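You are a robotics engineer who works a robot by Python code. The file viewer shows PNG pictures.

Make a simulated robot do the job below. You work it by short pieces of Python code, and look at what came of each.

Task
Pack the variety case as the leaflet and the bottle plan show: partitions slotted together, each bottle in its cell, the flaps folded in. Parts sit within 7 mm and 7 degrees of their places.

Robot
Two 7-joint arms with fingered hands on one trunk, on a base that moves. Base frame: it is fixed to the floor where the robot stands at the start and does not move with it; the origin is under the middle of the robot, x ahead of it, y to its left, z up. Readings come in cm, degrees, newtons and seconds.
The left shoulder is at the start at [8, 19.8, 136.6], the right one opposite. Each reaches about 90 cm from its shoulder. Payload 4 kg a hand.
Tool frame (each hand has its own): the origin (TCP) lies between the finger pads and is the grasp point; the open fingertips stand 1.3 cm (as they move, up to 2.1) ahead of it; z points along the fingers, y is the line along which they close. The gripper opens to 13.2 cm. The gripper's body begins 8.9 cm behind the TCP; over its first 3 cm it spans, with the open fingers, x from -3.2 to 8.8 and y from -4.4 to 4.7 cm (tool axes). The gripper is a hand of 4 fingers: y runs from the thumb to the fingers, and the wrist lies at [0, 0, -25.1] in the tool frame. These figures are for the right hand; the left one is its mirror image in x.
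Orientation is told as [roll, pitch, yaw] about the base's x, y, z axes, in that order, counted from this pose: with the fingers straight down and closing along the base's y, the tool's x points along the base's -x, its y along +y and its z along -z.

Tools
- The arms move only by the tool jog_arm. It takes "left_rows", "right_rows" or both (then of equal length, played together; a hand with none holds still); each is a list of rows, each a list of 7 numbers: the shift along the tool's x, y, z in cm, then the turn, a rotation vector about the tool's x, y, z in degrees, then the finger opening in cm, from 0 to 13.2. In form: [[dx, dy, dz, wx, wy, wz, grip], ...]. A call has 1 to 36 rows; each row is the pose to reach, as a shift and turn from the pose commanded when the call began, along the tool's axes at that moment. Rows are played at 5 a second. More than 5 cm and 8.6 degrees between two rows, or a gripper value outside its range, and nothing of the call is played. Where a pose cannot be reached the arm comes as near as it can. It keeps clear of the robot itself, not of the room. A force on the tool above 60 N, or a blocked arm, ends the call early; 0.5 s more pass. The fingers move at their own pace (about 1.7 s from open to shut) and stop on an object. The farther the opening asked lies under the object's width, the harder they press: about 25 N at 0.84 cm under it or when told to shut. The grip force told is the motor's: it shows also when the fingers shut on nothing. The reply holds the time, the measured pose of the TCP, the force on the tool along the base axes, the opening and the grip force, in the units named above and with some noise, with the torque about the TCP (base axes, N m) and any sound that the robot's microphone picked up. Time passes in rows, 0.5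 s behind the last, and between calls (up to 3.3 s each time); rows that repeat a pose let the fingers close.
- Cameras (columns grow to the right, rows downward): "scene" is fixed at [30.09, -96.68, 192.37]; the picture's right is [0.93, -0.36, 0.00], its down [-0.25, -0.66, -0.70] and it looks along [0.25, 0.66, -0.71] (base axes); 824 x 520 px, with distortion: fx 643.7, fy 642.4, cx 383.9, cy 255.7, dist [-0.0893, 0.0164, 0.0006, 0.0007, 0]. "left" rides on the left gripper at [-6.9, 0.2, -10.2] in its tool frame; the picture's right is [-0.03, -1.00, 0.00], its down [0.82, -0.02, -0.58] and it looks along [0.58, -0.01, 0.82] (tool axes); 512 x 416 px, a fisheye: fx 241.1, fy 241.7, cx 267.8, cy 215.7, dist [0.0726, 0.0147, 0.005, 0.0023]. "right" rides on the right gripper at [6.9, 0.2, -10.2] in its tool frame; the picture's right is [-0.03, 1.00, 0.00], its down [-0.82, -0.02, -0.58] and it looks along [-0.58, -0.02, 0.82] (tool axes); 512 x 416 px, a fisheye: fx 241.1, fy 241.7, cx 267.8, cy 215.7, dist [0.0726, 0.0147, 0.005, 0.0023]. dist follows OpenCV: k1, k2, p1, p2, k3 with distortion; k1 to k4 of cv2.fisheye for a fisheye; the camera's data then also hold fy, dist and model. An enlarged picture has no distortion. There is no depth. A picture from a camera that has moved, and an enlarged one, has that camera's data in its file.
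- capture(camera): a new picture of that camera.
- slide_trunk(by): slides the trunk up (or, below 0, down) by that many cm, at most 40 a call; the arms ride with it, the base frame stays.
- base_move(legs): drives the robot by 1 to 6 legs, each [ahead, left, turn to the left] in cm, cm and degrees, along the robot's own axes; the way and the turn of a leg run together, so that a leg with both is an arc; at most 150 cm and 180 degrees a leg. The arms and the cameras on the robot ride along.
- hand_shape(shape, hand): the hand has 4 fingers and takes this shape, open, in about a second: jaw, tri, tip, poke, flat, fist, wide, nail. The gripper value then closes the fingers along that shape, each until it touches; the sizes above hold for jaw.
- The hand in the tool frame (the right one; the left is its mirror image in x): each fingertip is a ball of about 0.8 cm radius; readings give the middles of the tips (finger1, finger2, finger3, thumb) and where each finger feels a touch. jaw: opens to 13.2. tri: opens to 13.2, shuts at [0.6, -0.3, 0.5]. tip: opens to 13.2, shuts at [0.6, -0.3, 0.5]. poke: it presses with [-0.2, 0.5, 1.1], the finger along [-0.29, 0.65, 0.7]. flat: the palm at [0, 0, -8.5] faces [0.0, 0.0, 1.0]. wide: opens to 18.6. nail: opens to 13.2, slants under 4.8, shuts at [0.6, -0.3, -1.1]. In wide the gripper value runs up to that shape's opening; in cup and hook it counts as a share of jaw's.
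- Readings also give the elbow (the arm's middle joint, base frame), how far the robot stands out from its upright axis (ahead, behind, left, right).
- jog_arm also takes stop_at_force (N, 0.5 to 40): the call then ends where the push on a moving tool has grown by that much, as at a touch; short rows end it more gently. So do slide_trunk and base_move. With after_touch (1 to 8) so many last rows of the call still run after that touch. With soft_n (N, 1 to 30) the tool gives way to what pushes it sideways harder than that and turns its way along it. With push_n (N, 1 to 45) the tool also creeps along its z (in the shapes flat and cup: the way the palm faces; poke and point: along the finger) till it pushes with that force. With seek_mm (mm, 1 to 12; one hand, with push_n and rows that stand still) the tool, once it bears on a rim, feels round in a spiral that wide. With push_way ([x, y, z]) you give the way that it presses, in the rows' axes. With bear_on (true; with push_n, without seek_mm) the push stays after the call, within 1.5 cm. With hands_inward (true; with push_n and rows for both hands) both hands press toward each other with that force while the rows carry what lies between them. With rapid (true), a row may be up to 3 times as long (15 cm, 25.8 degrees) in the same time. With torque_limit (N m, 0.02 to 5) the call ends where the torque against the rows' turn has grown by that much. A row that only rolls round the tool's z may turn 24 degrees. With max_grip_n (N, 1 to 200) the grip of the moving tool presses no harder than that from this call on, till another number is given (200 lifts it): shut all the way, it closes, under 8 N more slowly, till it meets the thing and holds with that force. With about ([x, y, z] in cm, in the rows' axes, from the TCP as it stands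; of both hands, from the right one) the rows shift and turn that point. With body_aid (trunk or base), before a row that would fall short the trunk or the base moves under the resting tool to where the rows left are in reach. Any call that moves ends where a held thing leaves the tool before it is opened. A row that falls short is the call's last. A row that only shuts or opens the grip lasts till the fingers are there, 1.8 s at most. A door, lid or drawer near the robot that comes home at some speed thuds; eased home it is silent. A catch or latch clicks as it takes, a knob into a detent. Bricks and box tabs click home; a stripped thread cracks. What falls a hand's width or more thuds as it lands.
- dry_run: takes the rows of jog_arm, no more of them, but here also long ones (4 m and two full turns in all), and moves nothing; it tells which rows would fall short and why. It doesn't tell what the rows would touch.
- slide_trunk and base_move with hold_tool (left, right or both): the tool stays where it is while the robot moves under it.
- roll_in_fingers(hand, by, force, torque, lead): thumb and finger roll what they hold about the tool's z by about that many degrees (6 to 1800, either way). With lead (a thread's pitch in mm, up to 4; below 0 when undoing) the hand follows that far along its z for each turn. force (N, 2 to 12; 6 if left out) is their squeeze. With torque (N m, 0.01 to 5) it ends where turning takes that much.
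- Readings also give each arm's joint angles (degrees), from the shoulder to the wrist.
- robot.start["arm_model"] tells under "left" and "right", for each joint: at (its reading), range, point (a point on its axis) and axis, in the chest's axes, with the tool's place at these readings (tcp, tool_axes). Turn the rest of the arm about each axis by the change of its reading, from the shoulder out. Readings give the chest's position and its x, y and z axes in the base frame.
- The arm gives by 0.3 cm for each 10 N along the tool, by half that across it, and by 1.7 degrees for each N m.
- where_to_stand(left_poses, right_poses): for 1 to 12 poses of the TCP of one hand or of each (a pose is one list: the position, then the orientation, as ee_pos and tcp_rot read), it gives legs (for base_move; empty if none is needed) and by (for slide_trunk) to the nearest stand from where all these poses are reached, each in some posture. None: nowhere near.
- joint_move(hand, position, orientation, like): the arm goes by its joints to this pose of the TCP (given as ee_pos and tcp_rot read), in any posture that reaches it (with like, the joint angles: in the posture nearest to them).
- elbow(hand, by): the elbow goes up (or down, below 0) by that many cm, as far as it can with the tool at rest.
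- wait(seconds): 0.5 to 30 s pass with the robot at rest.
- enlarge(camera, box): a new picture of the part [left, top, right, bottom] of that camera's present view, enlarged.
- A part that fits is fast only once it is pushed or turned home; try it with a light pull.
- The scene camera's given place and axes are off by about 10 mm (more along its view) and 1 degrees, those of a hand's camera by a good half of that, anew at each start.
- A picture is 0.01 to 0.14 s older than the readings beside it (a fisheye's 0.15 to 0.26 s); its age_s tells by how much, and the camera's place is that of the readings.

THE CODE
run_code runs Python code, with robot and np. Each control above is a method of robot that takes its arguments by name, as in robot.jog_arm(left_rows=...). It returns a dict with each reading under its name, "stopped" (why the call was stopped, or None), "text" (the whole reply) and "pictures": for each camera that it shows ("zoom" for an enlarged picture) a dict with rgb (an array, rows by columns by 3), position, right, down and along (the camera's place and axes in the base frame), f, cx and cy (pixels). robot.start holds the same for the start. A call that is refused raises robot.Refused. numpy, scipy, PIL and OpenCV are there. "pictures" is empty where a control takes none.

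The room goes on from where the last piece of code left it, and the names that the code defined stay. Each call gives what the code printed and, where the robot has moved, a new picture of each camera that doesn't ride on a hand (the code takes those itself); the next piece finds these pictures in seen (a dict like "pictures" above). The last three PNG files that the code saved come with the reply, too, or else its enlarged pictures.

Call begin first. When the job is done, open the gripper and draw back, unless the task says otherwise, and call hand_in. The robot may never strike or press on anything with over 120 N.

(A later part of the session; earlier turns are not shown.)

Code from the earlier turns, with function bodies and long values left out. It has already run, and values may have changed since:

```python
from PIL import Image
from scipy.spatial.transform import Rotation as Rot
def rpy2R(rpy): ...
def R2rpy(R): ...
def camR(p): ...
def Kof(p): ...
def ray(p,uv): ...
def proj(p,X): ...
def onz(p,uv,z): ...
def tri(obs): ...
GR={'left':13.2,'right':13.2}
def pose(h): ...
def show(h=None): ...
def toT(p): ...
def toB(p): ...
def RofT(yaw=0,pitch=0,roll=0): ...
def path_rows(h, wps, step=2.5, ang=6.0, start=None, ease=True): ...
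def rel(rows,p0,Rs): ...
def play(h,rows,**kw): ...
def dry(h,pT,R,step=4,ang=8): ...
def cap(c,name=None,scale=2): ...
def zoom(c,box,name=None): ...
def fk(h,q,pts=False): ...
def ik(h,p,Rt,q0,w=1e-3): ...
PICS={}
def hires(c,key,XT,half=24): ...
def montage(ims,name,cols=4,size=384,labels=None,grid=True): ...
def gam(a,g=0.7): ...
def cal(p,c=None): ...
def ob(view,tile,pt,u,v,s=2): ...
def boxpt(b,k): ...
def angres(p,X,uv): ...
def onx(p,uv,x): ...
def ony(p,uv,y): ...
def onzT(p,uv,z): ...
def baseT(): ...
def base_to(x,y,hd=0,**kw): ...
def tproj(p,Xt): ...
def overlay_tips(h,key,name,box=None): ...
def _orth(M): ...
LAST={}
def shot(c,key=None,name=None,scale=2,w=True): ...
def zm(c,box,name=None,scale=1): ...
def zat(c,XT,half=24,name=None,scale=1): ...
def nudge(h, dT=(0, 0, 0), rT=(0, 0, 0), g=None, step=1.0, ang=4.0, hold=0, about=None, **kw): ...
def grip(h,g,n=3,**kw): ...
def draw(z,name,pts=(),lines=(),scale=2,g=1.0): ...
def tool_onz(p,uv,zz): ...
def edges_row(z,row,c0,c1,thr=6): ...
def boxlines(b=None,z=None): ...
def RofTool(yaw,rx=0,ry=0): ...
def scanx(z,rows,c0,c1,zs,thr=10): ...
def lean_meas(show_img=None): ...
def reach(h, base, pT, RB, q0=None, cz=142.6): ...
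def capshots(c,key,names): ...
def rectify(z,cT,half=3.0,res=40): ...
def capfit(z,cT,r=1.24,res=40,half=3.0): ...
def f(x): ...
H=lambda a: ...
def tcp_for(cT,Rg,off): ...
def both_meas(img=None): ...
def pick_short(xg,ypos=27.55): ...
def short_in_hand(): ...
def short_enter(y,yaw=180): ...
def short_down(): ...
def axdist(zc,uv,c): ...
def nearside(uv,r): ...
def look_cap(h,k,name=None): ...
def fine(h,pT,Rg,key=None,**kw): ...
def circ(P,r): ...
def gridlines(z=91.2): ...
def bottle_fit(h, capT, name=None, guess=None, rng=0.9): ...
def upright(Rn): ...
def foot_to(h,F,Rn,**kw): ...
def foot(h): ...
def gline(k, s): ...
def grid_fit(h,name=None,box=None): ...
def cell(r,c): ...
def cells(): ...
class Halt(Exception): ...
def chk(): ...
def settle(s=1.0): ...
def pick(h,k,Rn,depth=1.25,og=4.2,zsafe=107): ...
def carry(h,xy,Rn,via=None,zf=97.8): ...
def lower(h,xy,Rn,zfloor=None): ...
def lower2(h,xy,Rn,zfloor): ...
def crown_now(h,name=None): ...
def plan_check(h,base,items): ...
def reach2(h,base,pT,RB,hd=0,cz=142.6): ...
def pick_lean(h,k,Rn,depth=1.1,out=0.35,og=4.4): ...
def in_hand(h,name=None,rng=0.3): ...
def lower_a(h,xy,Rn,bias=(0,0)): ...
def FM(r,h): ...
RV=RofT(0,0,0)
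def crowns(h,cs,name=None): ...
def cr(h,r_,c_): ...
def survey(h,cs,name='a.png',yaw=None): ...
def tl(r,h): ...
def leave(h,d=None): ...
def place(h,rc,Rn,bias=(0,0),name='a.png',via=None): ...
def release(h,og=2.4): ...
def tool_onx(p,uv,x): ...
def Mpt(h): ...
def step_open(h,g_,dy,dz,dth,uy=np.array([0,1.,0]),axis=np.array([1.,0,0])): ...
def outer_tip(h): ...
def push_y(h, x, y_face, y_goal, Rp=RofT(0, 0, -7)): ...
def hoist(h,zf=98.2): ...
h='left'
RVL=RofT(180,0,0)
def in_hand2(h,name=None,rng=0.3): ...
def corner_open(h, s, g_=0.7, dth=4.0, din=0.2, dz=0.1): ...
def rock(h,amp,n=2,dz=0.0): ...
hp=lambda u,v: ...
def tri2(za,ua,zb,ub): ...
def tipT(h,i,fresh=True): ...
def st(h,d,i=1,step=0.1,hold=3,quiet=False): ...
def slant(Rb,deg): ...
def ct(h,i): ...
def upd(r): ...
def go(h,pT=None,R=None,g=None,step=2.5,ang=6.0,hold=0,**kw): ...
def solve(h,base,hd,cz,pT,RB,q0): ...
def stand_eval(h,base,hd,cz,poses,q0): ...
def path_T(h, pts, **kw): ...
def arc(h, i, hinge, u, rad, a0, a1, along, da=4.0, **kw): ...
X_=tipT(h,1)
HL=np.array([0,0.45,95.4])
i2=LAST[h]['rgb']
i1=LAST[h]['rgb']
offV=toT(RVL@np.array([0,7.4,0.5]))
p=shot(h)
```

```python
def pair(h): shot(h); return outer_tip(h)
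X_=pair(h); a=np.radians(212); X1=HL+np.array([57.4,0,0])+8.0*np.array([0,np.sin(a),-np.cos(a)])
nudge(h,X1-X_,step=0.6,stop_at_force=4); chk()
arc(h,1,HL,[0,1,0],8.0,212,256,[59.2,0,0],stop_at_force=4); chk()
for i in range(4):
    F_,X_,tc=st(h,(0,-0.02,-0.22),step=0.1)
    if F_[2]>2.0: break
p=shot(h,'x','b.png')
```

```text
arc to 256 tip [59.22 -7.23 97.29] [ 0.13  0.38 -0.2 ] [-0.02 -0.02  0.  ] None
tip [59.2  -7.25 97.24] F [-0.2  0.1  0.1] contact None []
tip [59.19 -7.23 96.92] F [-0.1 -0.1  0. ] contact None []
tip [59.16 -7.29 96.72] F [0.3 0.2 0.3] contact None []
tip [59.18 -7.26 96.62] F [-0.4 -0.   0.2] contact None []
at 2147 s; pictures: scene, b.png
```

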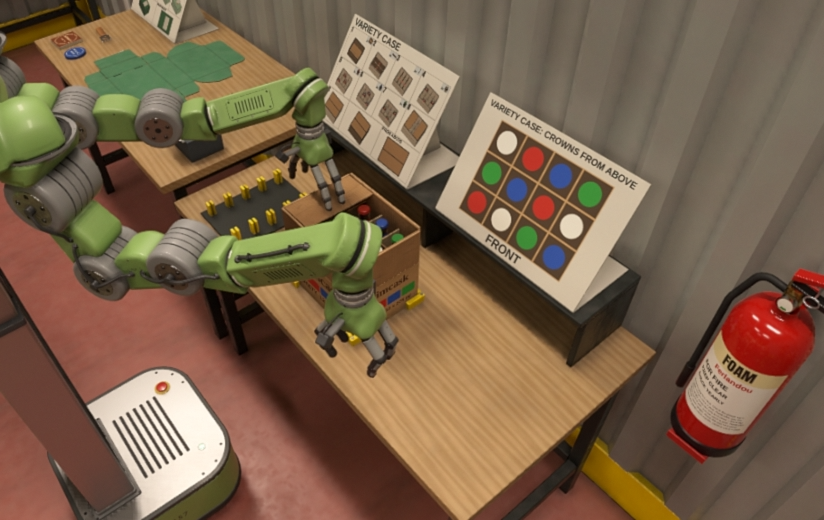

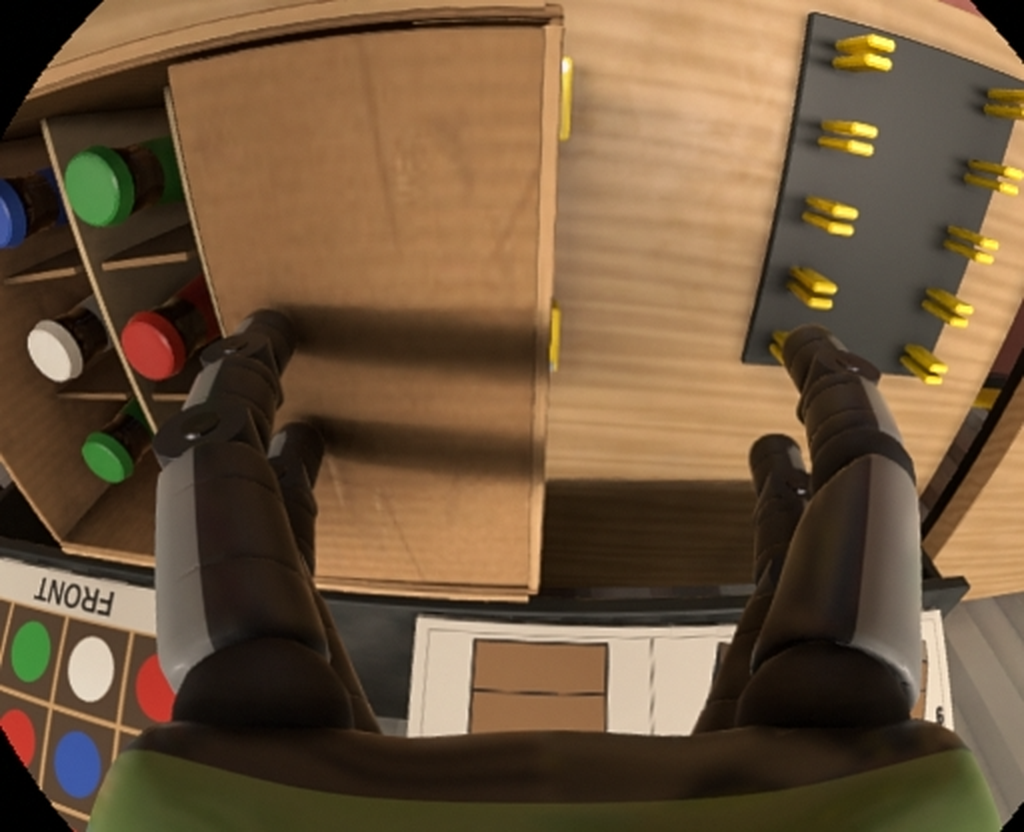

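```python
for i in range(2):
    F_,X_,tc=st(h,(0,0,-0.13),step=0.1)
    if F_[2]>2.0: break
nudge(h,(0,0,5),step=0.6); settle(1.5)
go(h,[55,-4,104],RVL,step=1.2); settle(1.0)
p=shot(h,'k1'); zA=zm(h,[60,10,440,330]); 
L=[([48.3,0.33,95.6],[48.3,-9.3,95.6]),([48.3,-9.3,95.6],[66.5,-9.3,95.6]),([66.5,-9.3,95.6],[66.5,0.33,95.6]),([48.3,0.33,95.6],[66.5,0.33,95.6])]
draw(zA,'a.png',lines=[(np.array(a),np.array(b)) for a,b in L],g=0.8);
```

```text
tip [59.28 -7.42 96.47] F [ 0.  -0.1 -0.4] contact None []
tip [59.36 -7.44 96.34] F [-0.4  0.   1. ] contact None [0]
at 2157 s; pictures: scene, a.png
```

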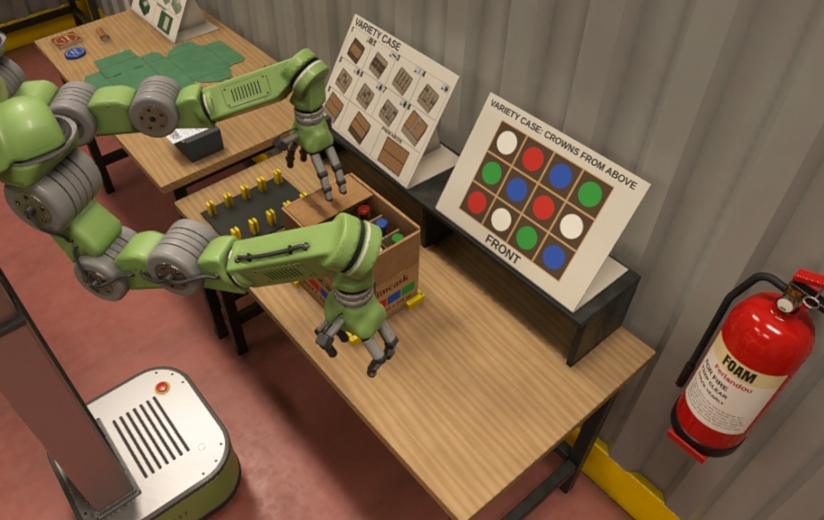

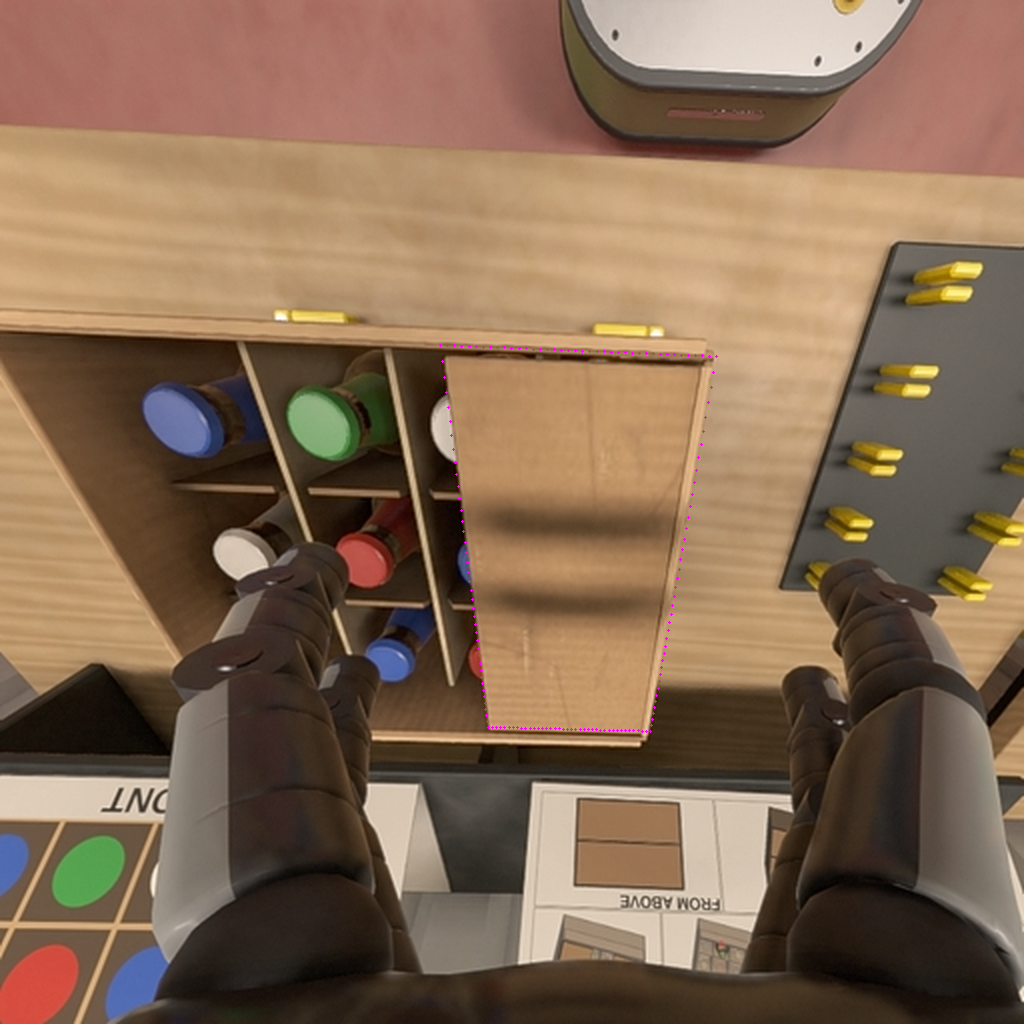

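```python
b_,_=baseT()
go('left',[b_[0]+58,b_[1]+15,105],RVL,step=2.0); chk()
base_to(-20,-10); chk(); b_,_=baseT()
go('left',[b_[0]+52,b_[1]+45,105],RofT(170,0,0),step=2.0); chk()
go('left',[b_[0]+36,b_[1]+62,104],RofT(160,0,0),step=2.0); chk()
h='right'
r=upd(robot.hand_shape(shape='nail',hand='right')); GR['right']=13.2
go(h,[b_[0]+52,b_[1]-42,103],RofT(0,-15,0),step=2.0); chk(); show()
Rr3=slant(RofT(0,-58,0),2); tipR=np.array([-1.8,7.4,0.5]); offR3=toT(Rr3@tipR); print(toT(Rr3[:,2]),toT(Rr3[:,1]),offR3)
go(h,[b_[0]+55,b_[1]-20,100],RofT(0,-35,0),step=2.0); chk(); show(h)
base_to(-20,-45); chk(); settle(0.5); show()
```

```text
base (array([-20.22,  -9.93]), np.float64(-0.010704928009907633))
left T [ 15.83  52.07 103.74] rpyT [  0.3   0.2 160. ] F [-0.1 -0.2 -0.6] M [ 0.01 -0.    0.  ] w 13.2 gf 0.0 q [56.3, 18.2, 82.9, 11.6, 119.9, 148.4, -46.7] stop None
right T [ 31.66 -51.94 103.01] rpyT [  0.  -15.2   0.1] F [ 0.2 -0.5 -0.4] M [ 0.    0.01 -0.02] w 13.19 gf 0.1 q [31.2, -0.7, 75.0, 52.6, 126.9, 149.8, 1.4] stop None
[ 0.85  0.03 -0.53] [-0.03  1.    0.02] [1.16 7.41 1.4 ]
right T [ 34.71 -30.16  99.93] rpyT [  0.1 -34.9   0.1] F [-0.   0.9  0.1] M [-0.02 -0.    0.  ] w 13.19 gf 0.1 q [1.6, -17.2, 53.3, 97.1, 139.1, 121.7, 47.0] stop None
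base (array([-19.87, -44.82]), np.float64(0.027408864762893614))
left T [ 16.11  16.67 103.83] rpyT [  0.2   0.  160.1] F [-0.2  0.9 -0.8] M [-0.01 -0.04 -0.04] w 13.2 gf 0.2 q [56.1, 17.8, 83.1, 11.8, 119.7, 148.3, -46.5] stop None
right T [ 35.01 -65.52 100.02] rpyT [ -0.1 -34.9   0.2] F [0.3 0.5 0. ] M [-0.02 -0.02  0.01] w 13.19 gf 0.0 q [1.4, -17.2, 53.3, 97.1, 139.0, 121.6, 47.1] stop None
at 2183 s; pictures: scene
```

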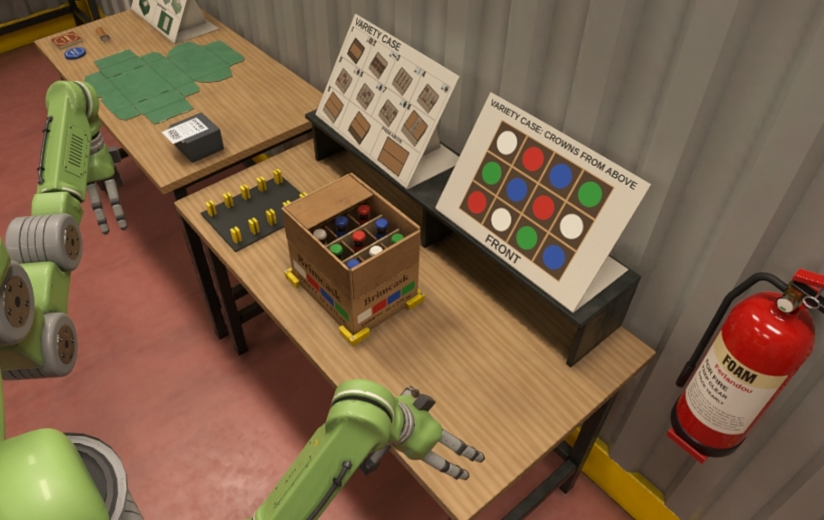

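```python
go(h,[38,-42,94],RofT(0,-50,0),step=2.0,ang=4); chk()
base_to(-8,-57,hold_tool='right'); chk(); settle(1.0)
go(h,np.array([45.5,-27.8,87.1])-offR3,Rr3,step=1.0,ang=3,stop_at_force=5); chk(); settle(0.8); show()
p=shot(h,'x','b.png'); z=zat(h,[47.8,-25.1,84],40); draw(z,'a.png',lines=[(np.array([47.75,-25.05,76]),np.array([47.75,-25.05,90])),(np.array([48.25,-25.35,85.9]),np.array([66,-25.35,85.9]))],g=0.7)
def land(h,s,u,corner,z,back=0.68):
    s=np.array(s,float);u=np.array(u,float); C=np.r_[corner,z]
    nudge(h,C-back*s+1.3*u-tipT(h,1),step=0.25,stop_at_force=3); chk()
    X_=tipT(h,1); e=(C-back*s+1.25*u)-X_; nudge(h,e,step=0.1)
    for i in range(10):
        F_,X_,tc=st(h,-0.1*u,quiet=True); o_=(X_-C)
        print('along %.2f out %.2f  Fs %.1f Fu %.1f'%(o_@s,o_@u,-F_@s,F_@u),tc)
        if F_@u>1.0: return True
        if o_@u<0.45: break
    return False
def butt(h,s,u,corner,z):
    s=np.array(s,float);u=np.array(u,float); C=np.r_[corner,z]; fu=1.0
    for i in range(14):
        F_,X_,tc=st(h,0.11*s+(0.06 if fu>4 else 0.03 if fu>2.5 else -0.02 if fu<1 else 0)*u,quiet=True); o_=X_-C; fu=F_@u; fs=-F_@s
        print('along %.2f out %.2f  Fs %.1f Fu %.1f'%(o_@s,o_@u,fs,fu),tc)
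        if fs>5 and fs>1.4*fu: return True
        if o_@s>0.5 or fs>9: break
    return False
print(land(h,[1,0,0],[0,-1,0],[47.75,-25.05],87.1))
```

```text
base (array([ -8.08, -56.9 ]), np.float64(0.11799533849873711))
left T [ 27.95   4.69 103.7 ] rpyT [  0.2   0.  160.2] F [ 1.  -0.5 -0.4] M [ 0.03 -0.02 -0.02] w 13.2 gf 0.0 q [56.0, 17.5, 83.5, 11.8, 119.5, 148.4, -46.5] stop None
right T [ 44.24 -35.11  85.82] rpyT [  1.9 -58.1   0.1] F [ 0.1 -0.3 -0.4] M [0.   0.03 0.04] w 13.19 gf 0.1 q [-60.5, 15.7, 14.3, 63.5, 105.6, 77.4, 138.4] stop None
along -0.68 out 1.19  Fs -0.0 Fu -0.0 None
along -0.68 out 1.04  Fs -0.3 Fu -0.2 None
along -0.69 out 1.10  Fs 0.2 Fu -0.0 [0.61 0.73 0.21]
along -0.53 out 1.12  Fs 0.6 Fu 1.0 [0.62 0.78 0.1 ]
True
at 2208 s; pictures: scene, b.png, a.png
```

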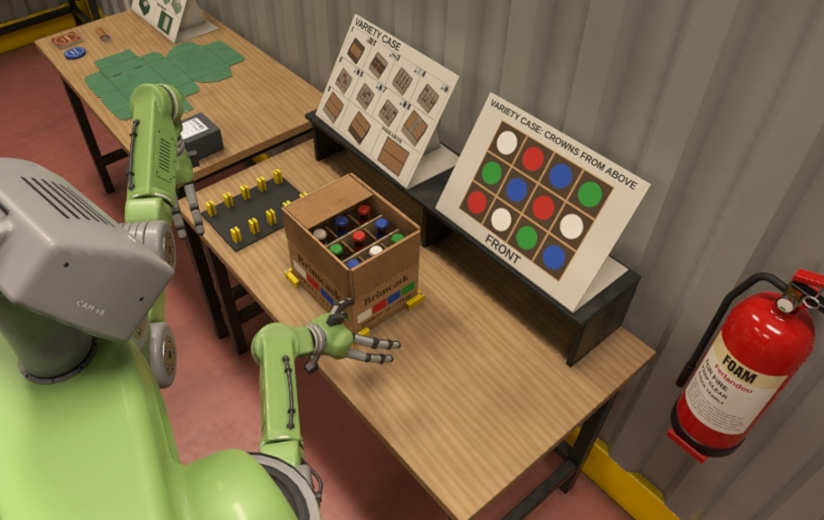

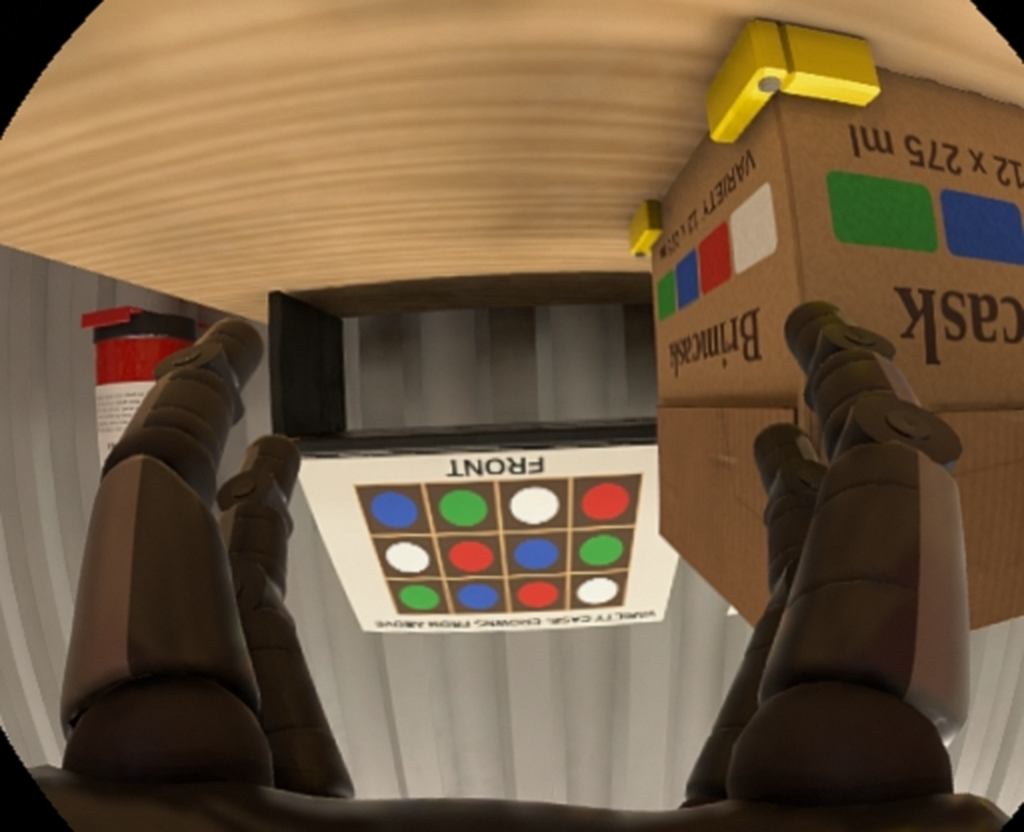

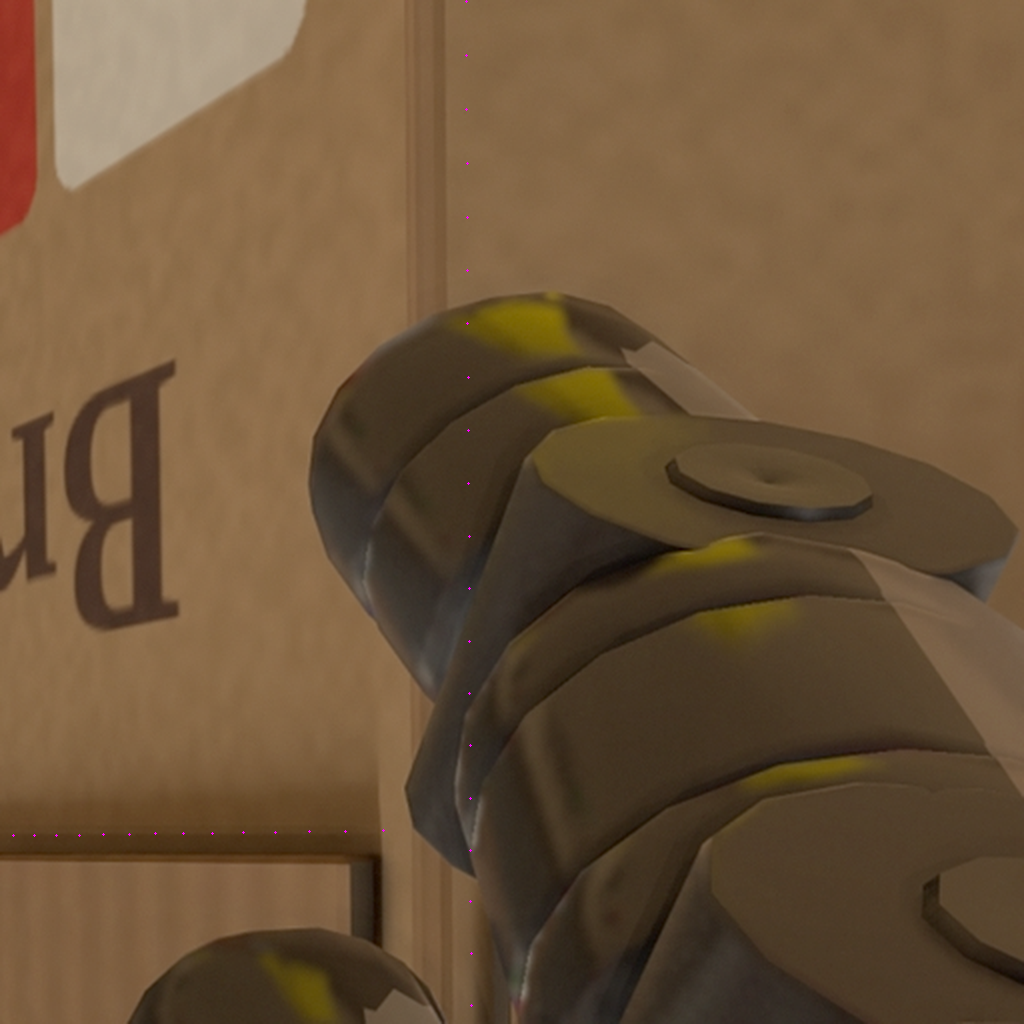

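```python
ok=butt(h,[1,0,0],[0,-1,0],[47.75,-25.35],87.1); print(ok)
def pull(h,s,u,rad=8.5,steps=(0.2,0.25,0.4,0.6,0.8,0.9)):
    s=np.array(s,float);u=np.array(u,float); d=0
    for dy in steps:
        dz=(rad-np.sqrt(rad**2-(d+dy)**2))-(rad-np.sqrt(rad**2-d**2)); d+=dy
        F_,X_,tc=st(h,0.02*s+dy*u+[0,0,dz],step=0.15)
        if tc is None: return False
    return True
if ok:
    ok=pull(h,[1,0,0],[0,-1,0]); print(ok)
    if ok: st(h,(-0.8,0,0))
p=shot(h,'x','b.png')
```

```text
along -0.66 out 0.81  Fs 1.1 Fu 2.5 [0.73 0.74 0.02]
along -0.46 out 0.64  Fs 1.8 Fu 4.4 [0.47 0.74 0.03]
along -0.34 out 0.75  Fs 1.8 Fu 4.5 [ 0.41  0.76 -0.06]
along -0.20 out 0.62  Fs 1.3 Fu 4.0 [0.41 0.66 0.08]
along -0.31 out 0.66  Fs 2.3 Fu 3.4 [0.28 0.69 0.16]
along -0.33 out 0.72  Fs 3.9 Fu 3.6 [0.52 0.69 0.15]
along -0.06 out 0.78  Fs 4.0 Fu 3.2 [0.41 0.62 0.07]
along -0.11 out 0.83  Fs 5.1 Fu 2.9 [0.39 0.51 0.05]
True
tip [ 47.68 -26.24  87.17] F [-4.7 -1.8 -0.8] contact [0.52 0.62 0.21] [1]
tip [ 47.6  -26.41  87.12] F [-4.3  0.  -0.8] contact [0.68 0.7  0.1 ] [1]
tip [ 47.73 -26.83  87.12] F [-5.1  0.1 -0.6] contact [0.54 0.78 0.24] [1]
tip [ 47.63 -27.37  87.22] F [-5.1  0.5 -0.4] contact [0.66 0.58 0.08] [1]
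tip [ 47.86 -28.11  87.43] F [-5.9 -0.1 -0.1] contact [0.47 0.46 0.08] [1]
tip [ 47.59 -29.12  87.83] F [-5.4  0.3 -0.5] contact [0.65 0.56 0.06] [1]
True
tip [ 47.3  -29.33  87.64] F [ 0.1  0.1 -0.3] contact None []
at 2238 s; pictures: scene, b.png
```

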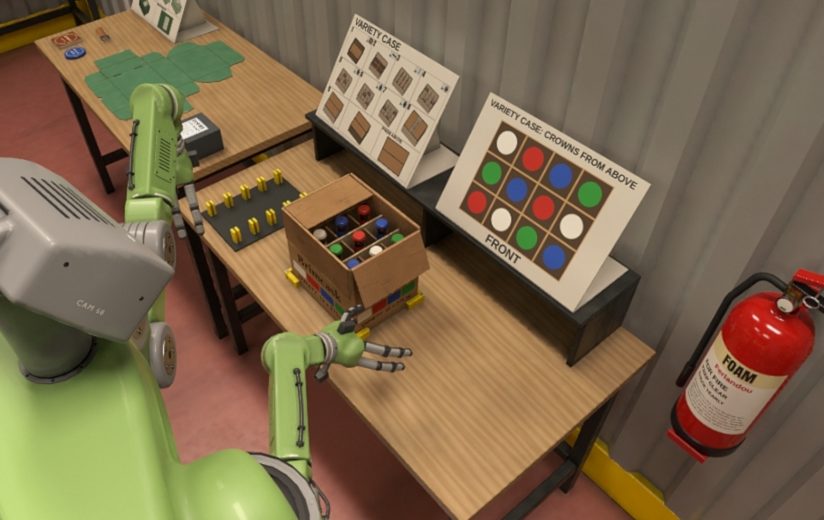

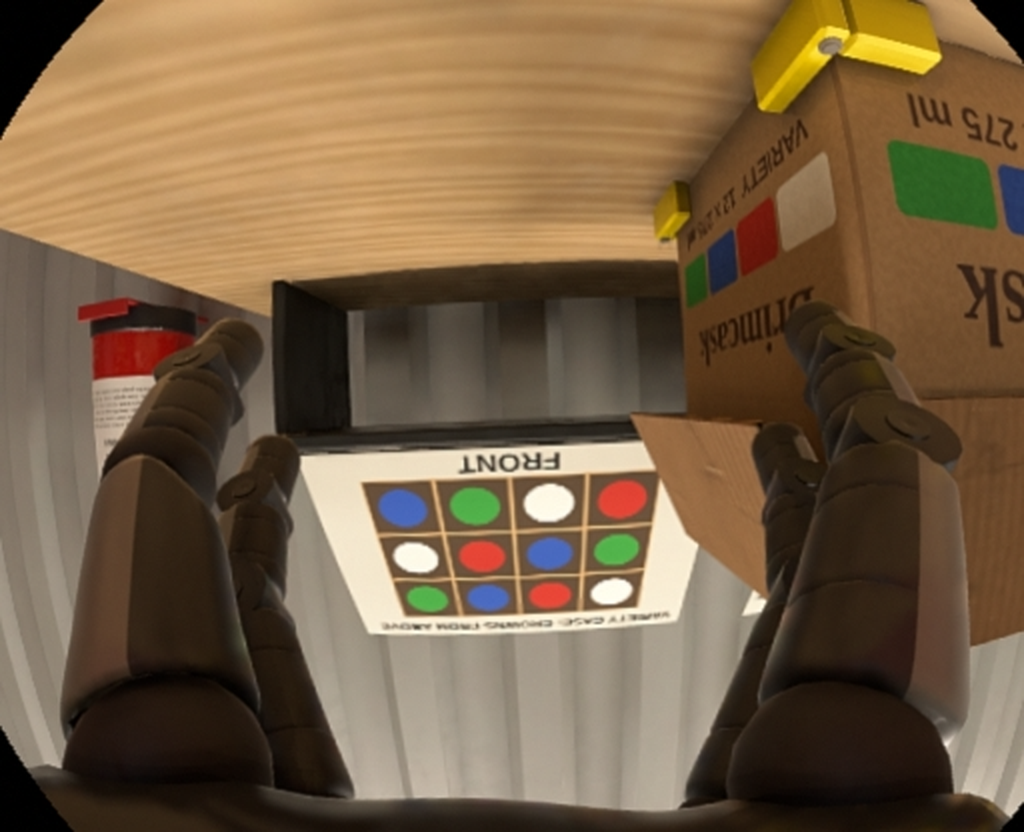

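```python
X_=tipT(h,1)
nudge(h,np.array([46.9,-26.75,87.5])-X_,step=0.4,stop_at_force=3); chk()
X_=tipT(h,1); nudge(h,np.array([49.05,-26.8,87.6])-X_,step=0.25,stop_at_force=3); chk()
HR=np.array([0,-25.35,95.75])
arc(h,1,HR,[0,-1,0],8.1,10,90,[49.05,0,0],stop_at_force=4); chk()
arc(h,1,HR,[0,-1,0],8.1,90,170,[49.05,0,0],stop_at_force=4); chk()
arc(h,1,HR,[0,-1,0],8.1,170,222,[49.05,0,0],stop_at_force=4); chk(); i1=LAST[h]['rgb']
nudge(h,(0,-2.5,3),step=0.8)
base_to(-3,-38.7,hold_tool='right'); chk()
offVR=toT(RV@np.array([0,7.4,0.5]))
go(h,np.array([57.4,-22.9,105.3])-offVR,RV,step=1.2,ang=4,stop_at_force=5); chk(); settle(0.6); show()
p=shot(h); Image.fromarray(np.hstack([i1,p['rgb']])).resize((1536,624)).save('b.png')
```

```text
arc to 90 tip [ 49.13 -33.41  95.72] [ 0.16  0.47 -1.  ] [-0.01 -0.02  0.01] [None, [-2.63, 7.19, -0.84], None, None]
arc to 170 tip [ 49.15 -26.86 103.75] [-1.12 -0.78 -0.7 ] [0.01 0.01 0.  ] None
arc to 222 tip [ 48.86 -19.8  101.8 ] [-0.19  0.07  0.6 ] [ 0.03 -0.01  0.01] None
base (array([ -3.01, -38.87]), np.float64(-0.0577664188824798))
left T [ 33.31  22.63 103.76] rpyT [  0.2  -0.1 160.1] F [-0.7  0.  -0.7] M [-0.01  0.03  0.01] w 13.2 gf 0.1 q [56.2, 17.4, 83.7, 11.8, 119.6, 148.5, -46.6] stop None
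right T [ 57.28 -30.31 105.87] rpyT [-0.2 -0.1  0.3] F [0.1 0.5 0.1] M [0.   0.   0.01] w 13.18 gf 0.0 q [-28.5, 51.4, 34.5, 28.7, 116.1, 152.4, 54.4] stop None
at 2272 s; pictures: scene, b.png
```

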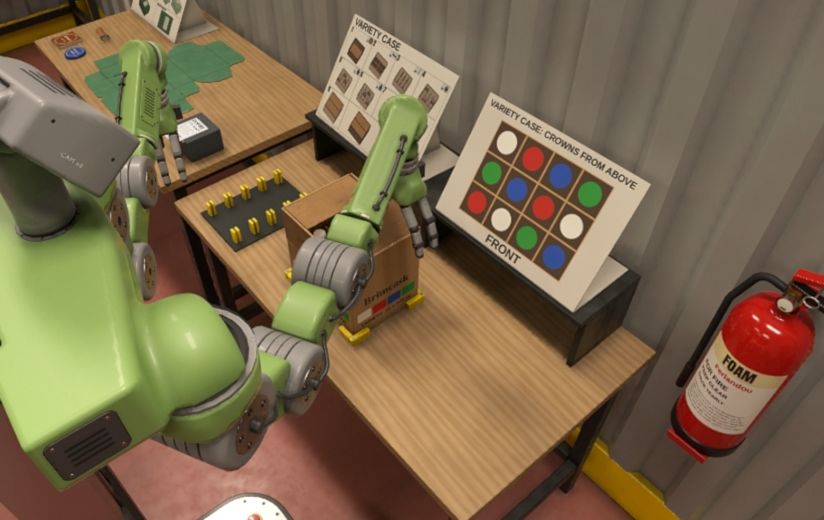

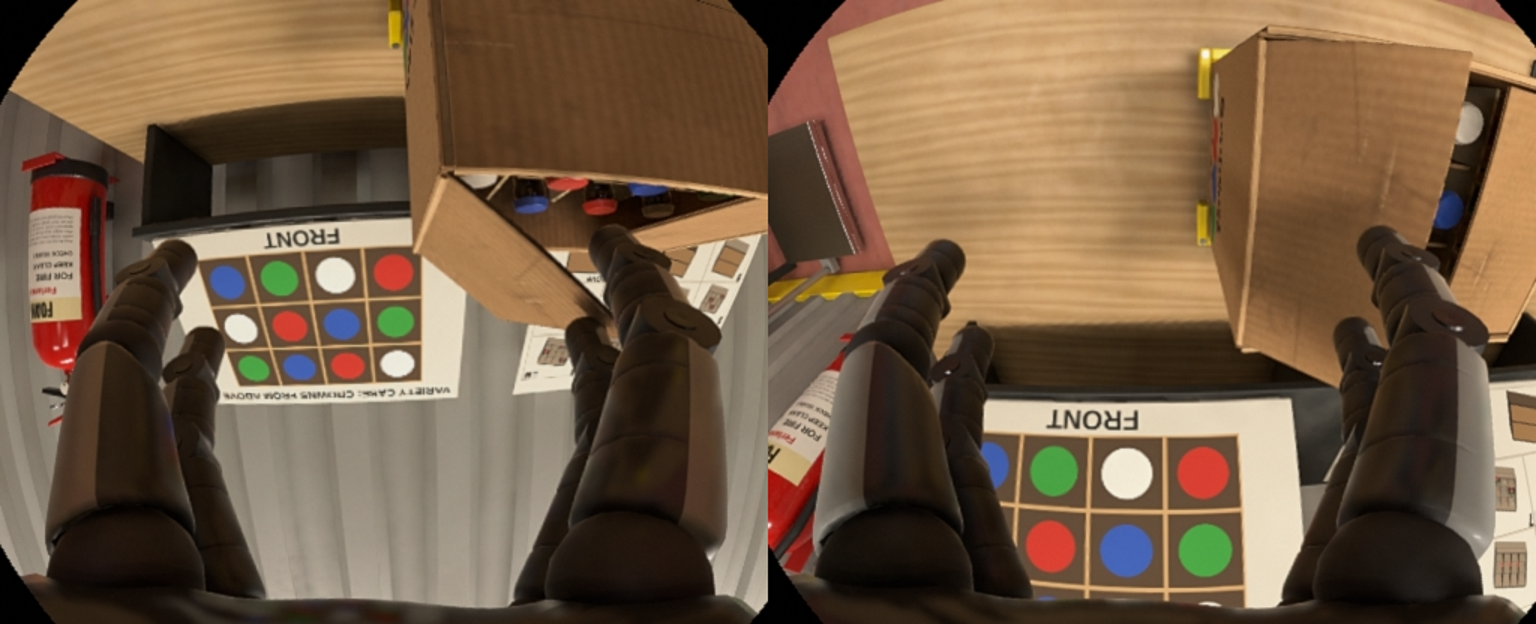

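```python
X_=pair(h); a=np.radians(212); X1=HR+np.array([57.4,0,0])+8.0*np.array([0,-np.sin(a),-np.cos(a)])
nudge(h,X1-X_,step=0.6,stop_at_force=4); chk()
arc(h,1,HR,[0,-1,0],8.0,212,259,[59.2,0,0],stop_at_force=4); chk()
for i in range(7):
    F_,X_,tc=st(h,(0,0,-0.16),step=0.1)
    if F_[2]>1.5 or X_[2]<96.45: break
nudge(h,(0,0,5),step=0.6); settle(1.5)
go(h,[45,-20,104],RofT(0,-25,0),step=1.5,ang=4); chk()
base_to(-22,0,hold_tool='right'); chk()
go(h,[38,-12.4,96.5],RofT(0,-55,0),step=1.5,ang=4); settle(1.0); show(h)
p=shot(h,'k2','b.png'); print(toT(p['position']))
```

```text
arc to 259 tip [ 59.24 -17.57  97.4 ] [-0.52 -0.88  0.  ] [ 0.03 -0.    0.  ] None
tip [ 59.28 -17.56  97.19] F [-0.3  0.1  0.2] contact None []
tip [ 59.27 -17.52  96.89] F [-0.  -0.2  0.5] contact None []
tip [ 59.18 -17.6   96.89] F [-0.1  0.3  0.2] contact None []
tip [ 59.23 -17.58  96.69] F [-0.  -0.1  0.1] contact None []
tip [ 59.17 -17.62  96.48] F [-0.2  0.1  0.5] contact None []
tip [ 59.21 -17.48  96.45] F [-0.6 -0.5  1.2] contact [-0.01  0.   -0.64] [0, 1]
base (array([-22.03,  -0.48]), np.float64(0.2937526279668994))
right T [ 37.88 -12.52  96.46] rpyT [  0.3 -55.   -0.1] F [-0.3 -0.2 -1. ] M [ 0.01 -0.03  0.  ] w 13.19 gf 0.0 q [-13.6, -11.1, 25.2, 106.7, 145.3, 79.1, 80.6] stop None
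[ 25.68 -12.33  96.64]
at 2307 s; pictures: scene, b.png
```

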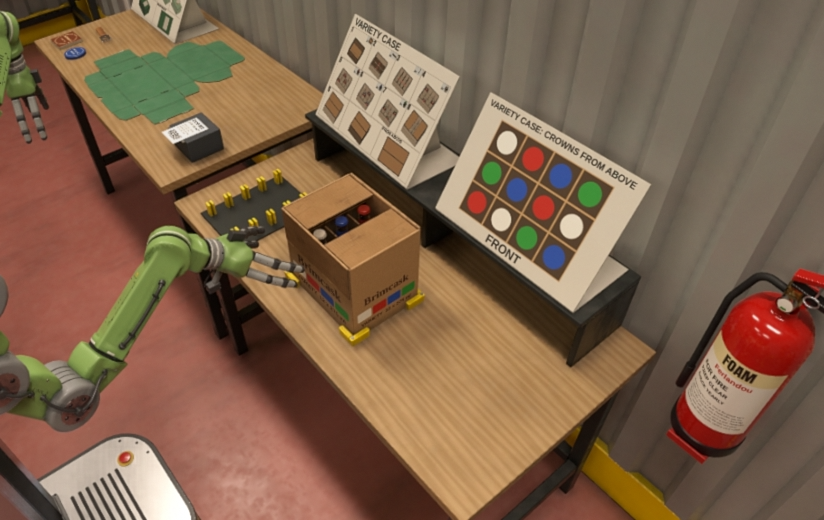

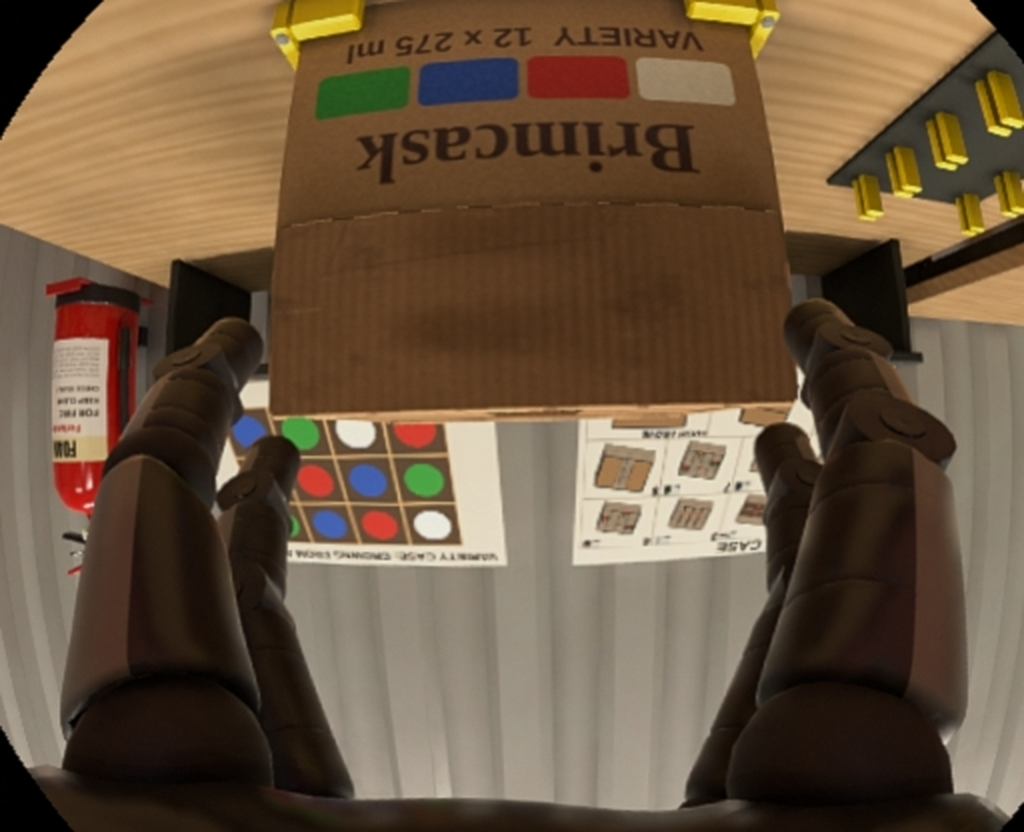

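```python
nudge(h,(-4,0,4),step=1.5)
r=upd(robot.hand_shape(shape='flat',hand='right')); print(r['right_fingertips'],r['right_width'])
p=shot(h,'k3','b.png')
z=robot.enlarge(camera='scene',box=[290,90,660,380]); zz=dict(z['pictures']['zoom']); zz['hand']='scene'; Image.fromarray(zz['rgb']).resize((zz['rgb'].shape[1]*3//2,zz['rgb'].shape[0]*3//2)).save('a.png')
```

```text
[[1.78, 3.18, 1.57], [-1.81, 1.63, 1.58], [-1.79, -1.42, 1.53], [1.84, 2.34, 0.23]] 0.0
at 2310 s; pictures: scene, b.png, a.png
```

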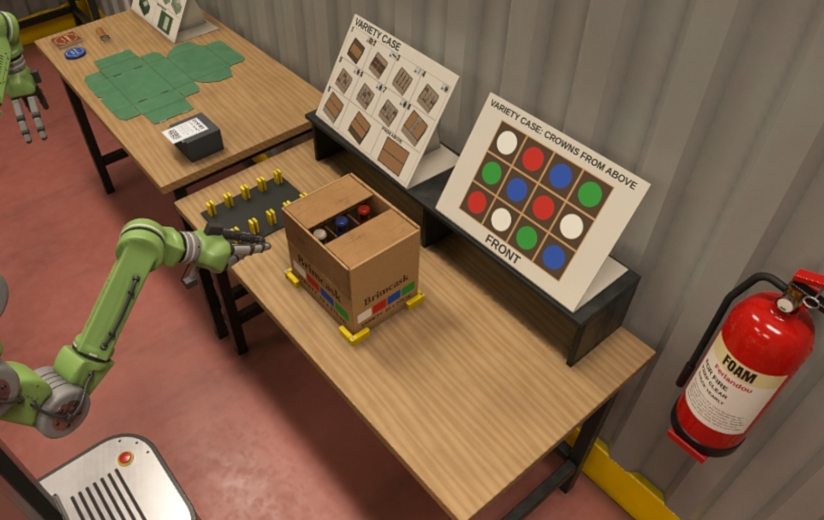

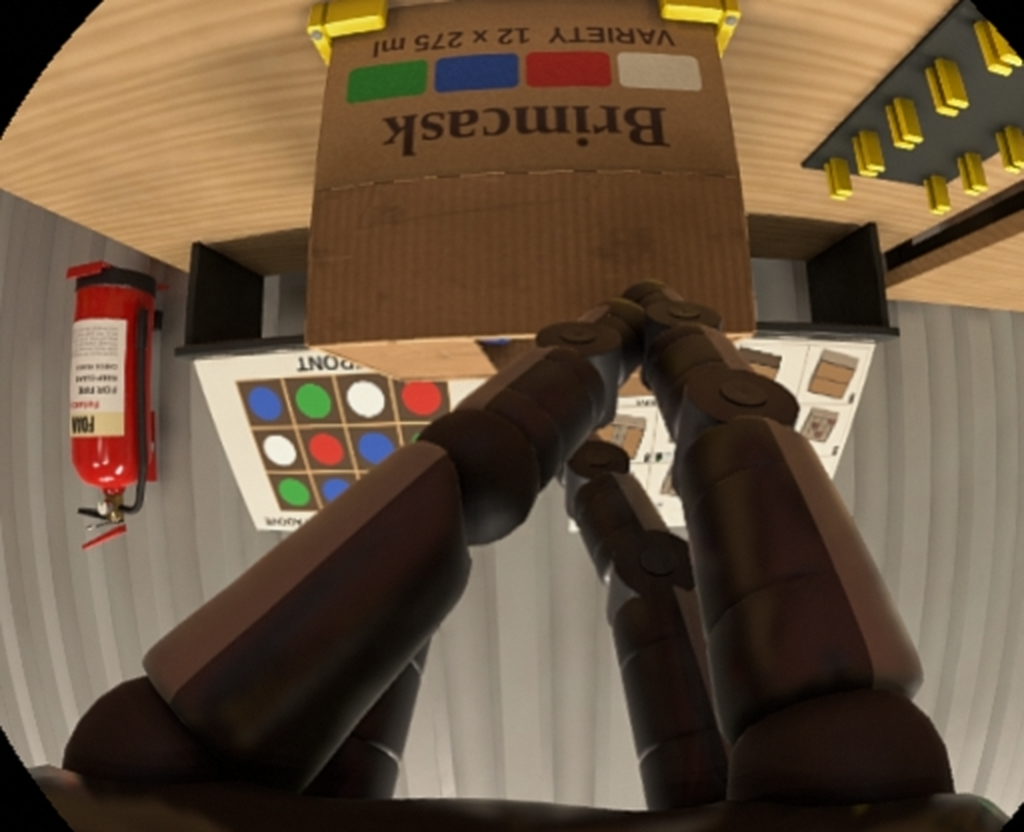

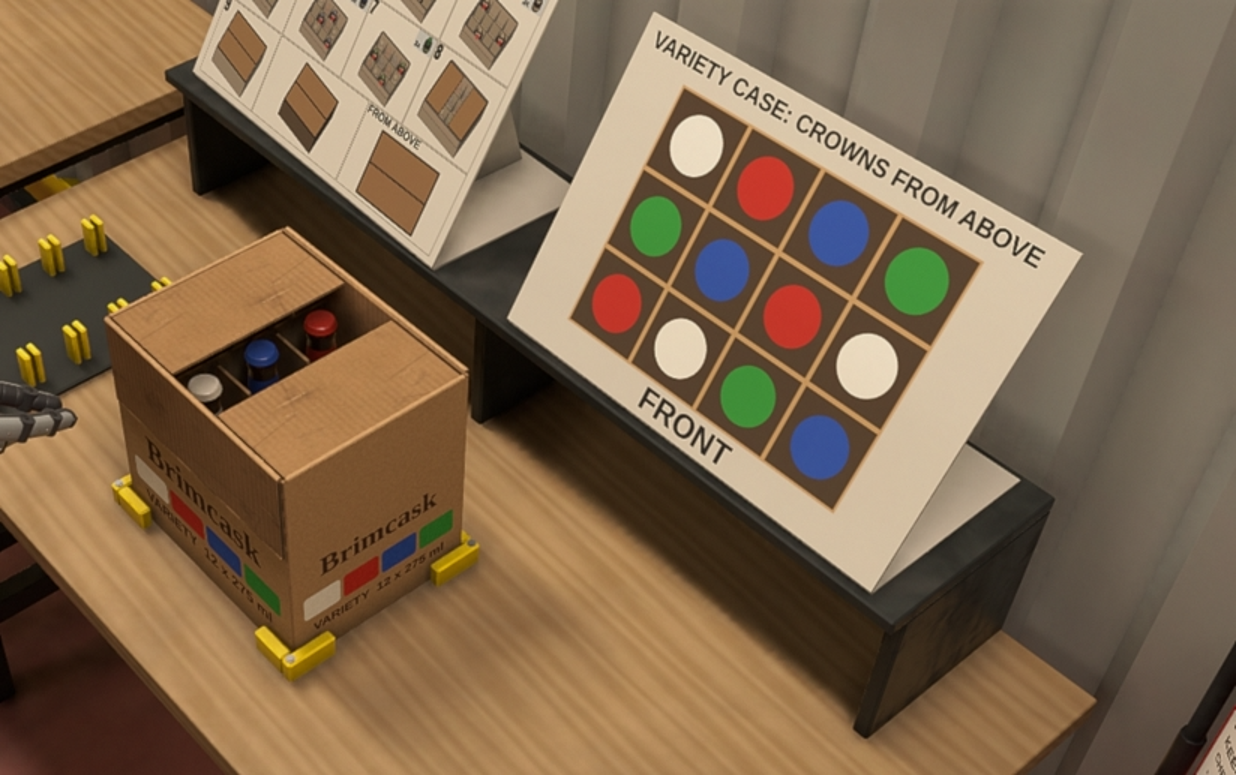

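```python
pp=PICS['k3']
print(tool_onx(pp,H((598,457)),-0.95),tool_onx(pp,H((662,553)),-0.8),tool_onx(pp,H((683,312)),2.65),tool_onx(pp,H((743,392)),2.8))
tip3=np.array([-1.8,-1.42,1.55])
def Rback(sig,pit=58): return RofT(-90,-pit,0)@Rot.from_euler('x',sig,degrees=True).as_matrix()
Rb=Rback(13); print('z',toT(Rb[:,2]),'y',toT(Rb[:,1]),'x',toT(Rb[:,0])); offB=toT(Rb@tip3)
HB=np.array([67.0,0,96.1])
poses=[(np.array([68.3,1.2,87.4])-offB,Rb)]+[(HB+[8.1*np.sin(np.radians(a)),-1.2,-8.1*np.cos(np.radians(a))]-offB,Rb) for a in (10,50,90,135,180,225)]
for cz in (128.3,):
    for b_ in [(8,41),(8,30),(8,20),(3,30),(10,50),(0,41)]:
        e,w,Q=stand_eval('right',b_,0,cz,poses,[0,10,40,60,70,100,0]); print(cz,b_,'%.2f %.0f'%(e,w),Q[0],Q[3],Q[6])
Rf=slant(RofT(-90,-58,0),2); offF=toT(Rf@tipR); print('front z',toT(Rf[:,2]),'y',toT(Rf[:,1]))
HF=np.array([47.75,0,96.1])
posesF=[(np.array([46.5,1.2,87.4])-offF,Rf)]+[(HF+[-8.1*np.sin(np.radians(a)),-0.85,-8.1*np.cos(np.radians(a))]-offF,Rf) for a in (10,50,90,135,180,225)]
for b_ in [(-25,41),(-25,30),(-20,20),(-30,30),(-20,45)]:
    e,w,Q=stand_eval('right',b_,0,128.3,posesF,[0,10,40,60,70,100,0]); print(b_,'%.2f %.0f'%(e,w),Q[0],Q[3],Q[6])
```

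```text
[-0.95  1.8  -0.74] [-0.8   2.69 -3.93] [ 2.65  3.45 -0.54] [ 2.8   3.38 -4.08]
z [-0.22 -0.83 -0.52] y [ 0.97 -0.19 -0.12] x [-0.    0.53 -0.85]
128.3 (8, 41) 6.23 0 [ -2.  64. -12.  19.  88. 113. 160.] [ -0.  73. -12.  19.  87. 113. 151.] [  0.  93. -26.   2.  82. 123. 155.]
128.3 (8, 30) 5.47 0 [-13.  65. -12.  19.  87. 124. 160.] [-10.  74. -12.  19.  84. 124. 151.] [-11.  93. -26.   2.  79. 136. 153.]
128.3 (8, 20) 6.19 0 [-22.  66. -12.  19.  86. 131. 160.] [-18.  74. -12.  19.  82. 132. 150.] [-21.  94. -26.   2.  76. 145. 152.]
128.3 (3, 30) 8.02 0 [-12.  67. -12.  19.  90. 118. 161.] [ -9.  75. -12.  19.  88. 117. 153.] [-11.  94. -26.   2.  83. 129. 156.]
128.3 (10, 50) 7.10 0 [  6.  63. -12.  19.  89. 105. 160.] [  8.  73. -12.  19.  89. 106. 151.] [ 10.  93. -26.   2.  84. 113. 156.]
128.3 (0, 41) 9.55 0 [ -2.  67. -12.  19.  93. 105. 162.] [ -0.  75. -12.  19.  92. 104. 155.] [ -0.  95. -26.   2.  87. 114. 159.]
front z [ 0.03 -0.85 -0.53] y [1.   0.03 0.02]
(-25, 41) 0.00 18 [ -2.  42.   3.  38.  89. 104. 154.] [ -0.  16.  25.  67.  80. 121. 123.] [ -0.  65.  -1.  27.  88. 107. 145.]
(-25, 30) 0.29 12 [-13.  51.  -3.  30.  86. 114. 160.] [-13.  18.  26.  62.  67. 137. 121.] [-10.  77. -12.  19.  85. 114. 153.]
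(-20, 20) 0.00 0 [-25.  42.   3.  38.  77. 133. 151.] [-26.   8.  44.  51.  49. 160. 111.] [-20.  55.  11.  29.  70. 137. 135.]
(-30, 30) 3.90 0 [-12.  65. -12.  19.  92. 102. 170.] [-12.  88. -26.   2.  89. 108. 172.] [ -9.  78. -12.  19.  89. 107. 156.]
(-20, 45) 0.00 28 [  2.  24.  13.  55.  89. 106. 144.] [  5.   5.  30.  77.  83. 118. 119.] [  4.  41.  16.  47.  85. 113. 129.]
at 2310 s; pictures: none, as the robot has not moved
```

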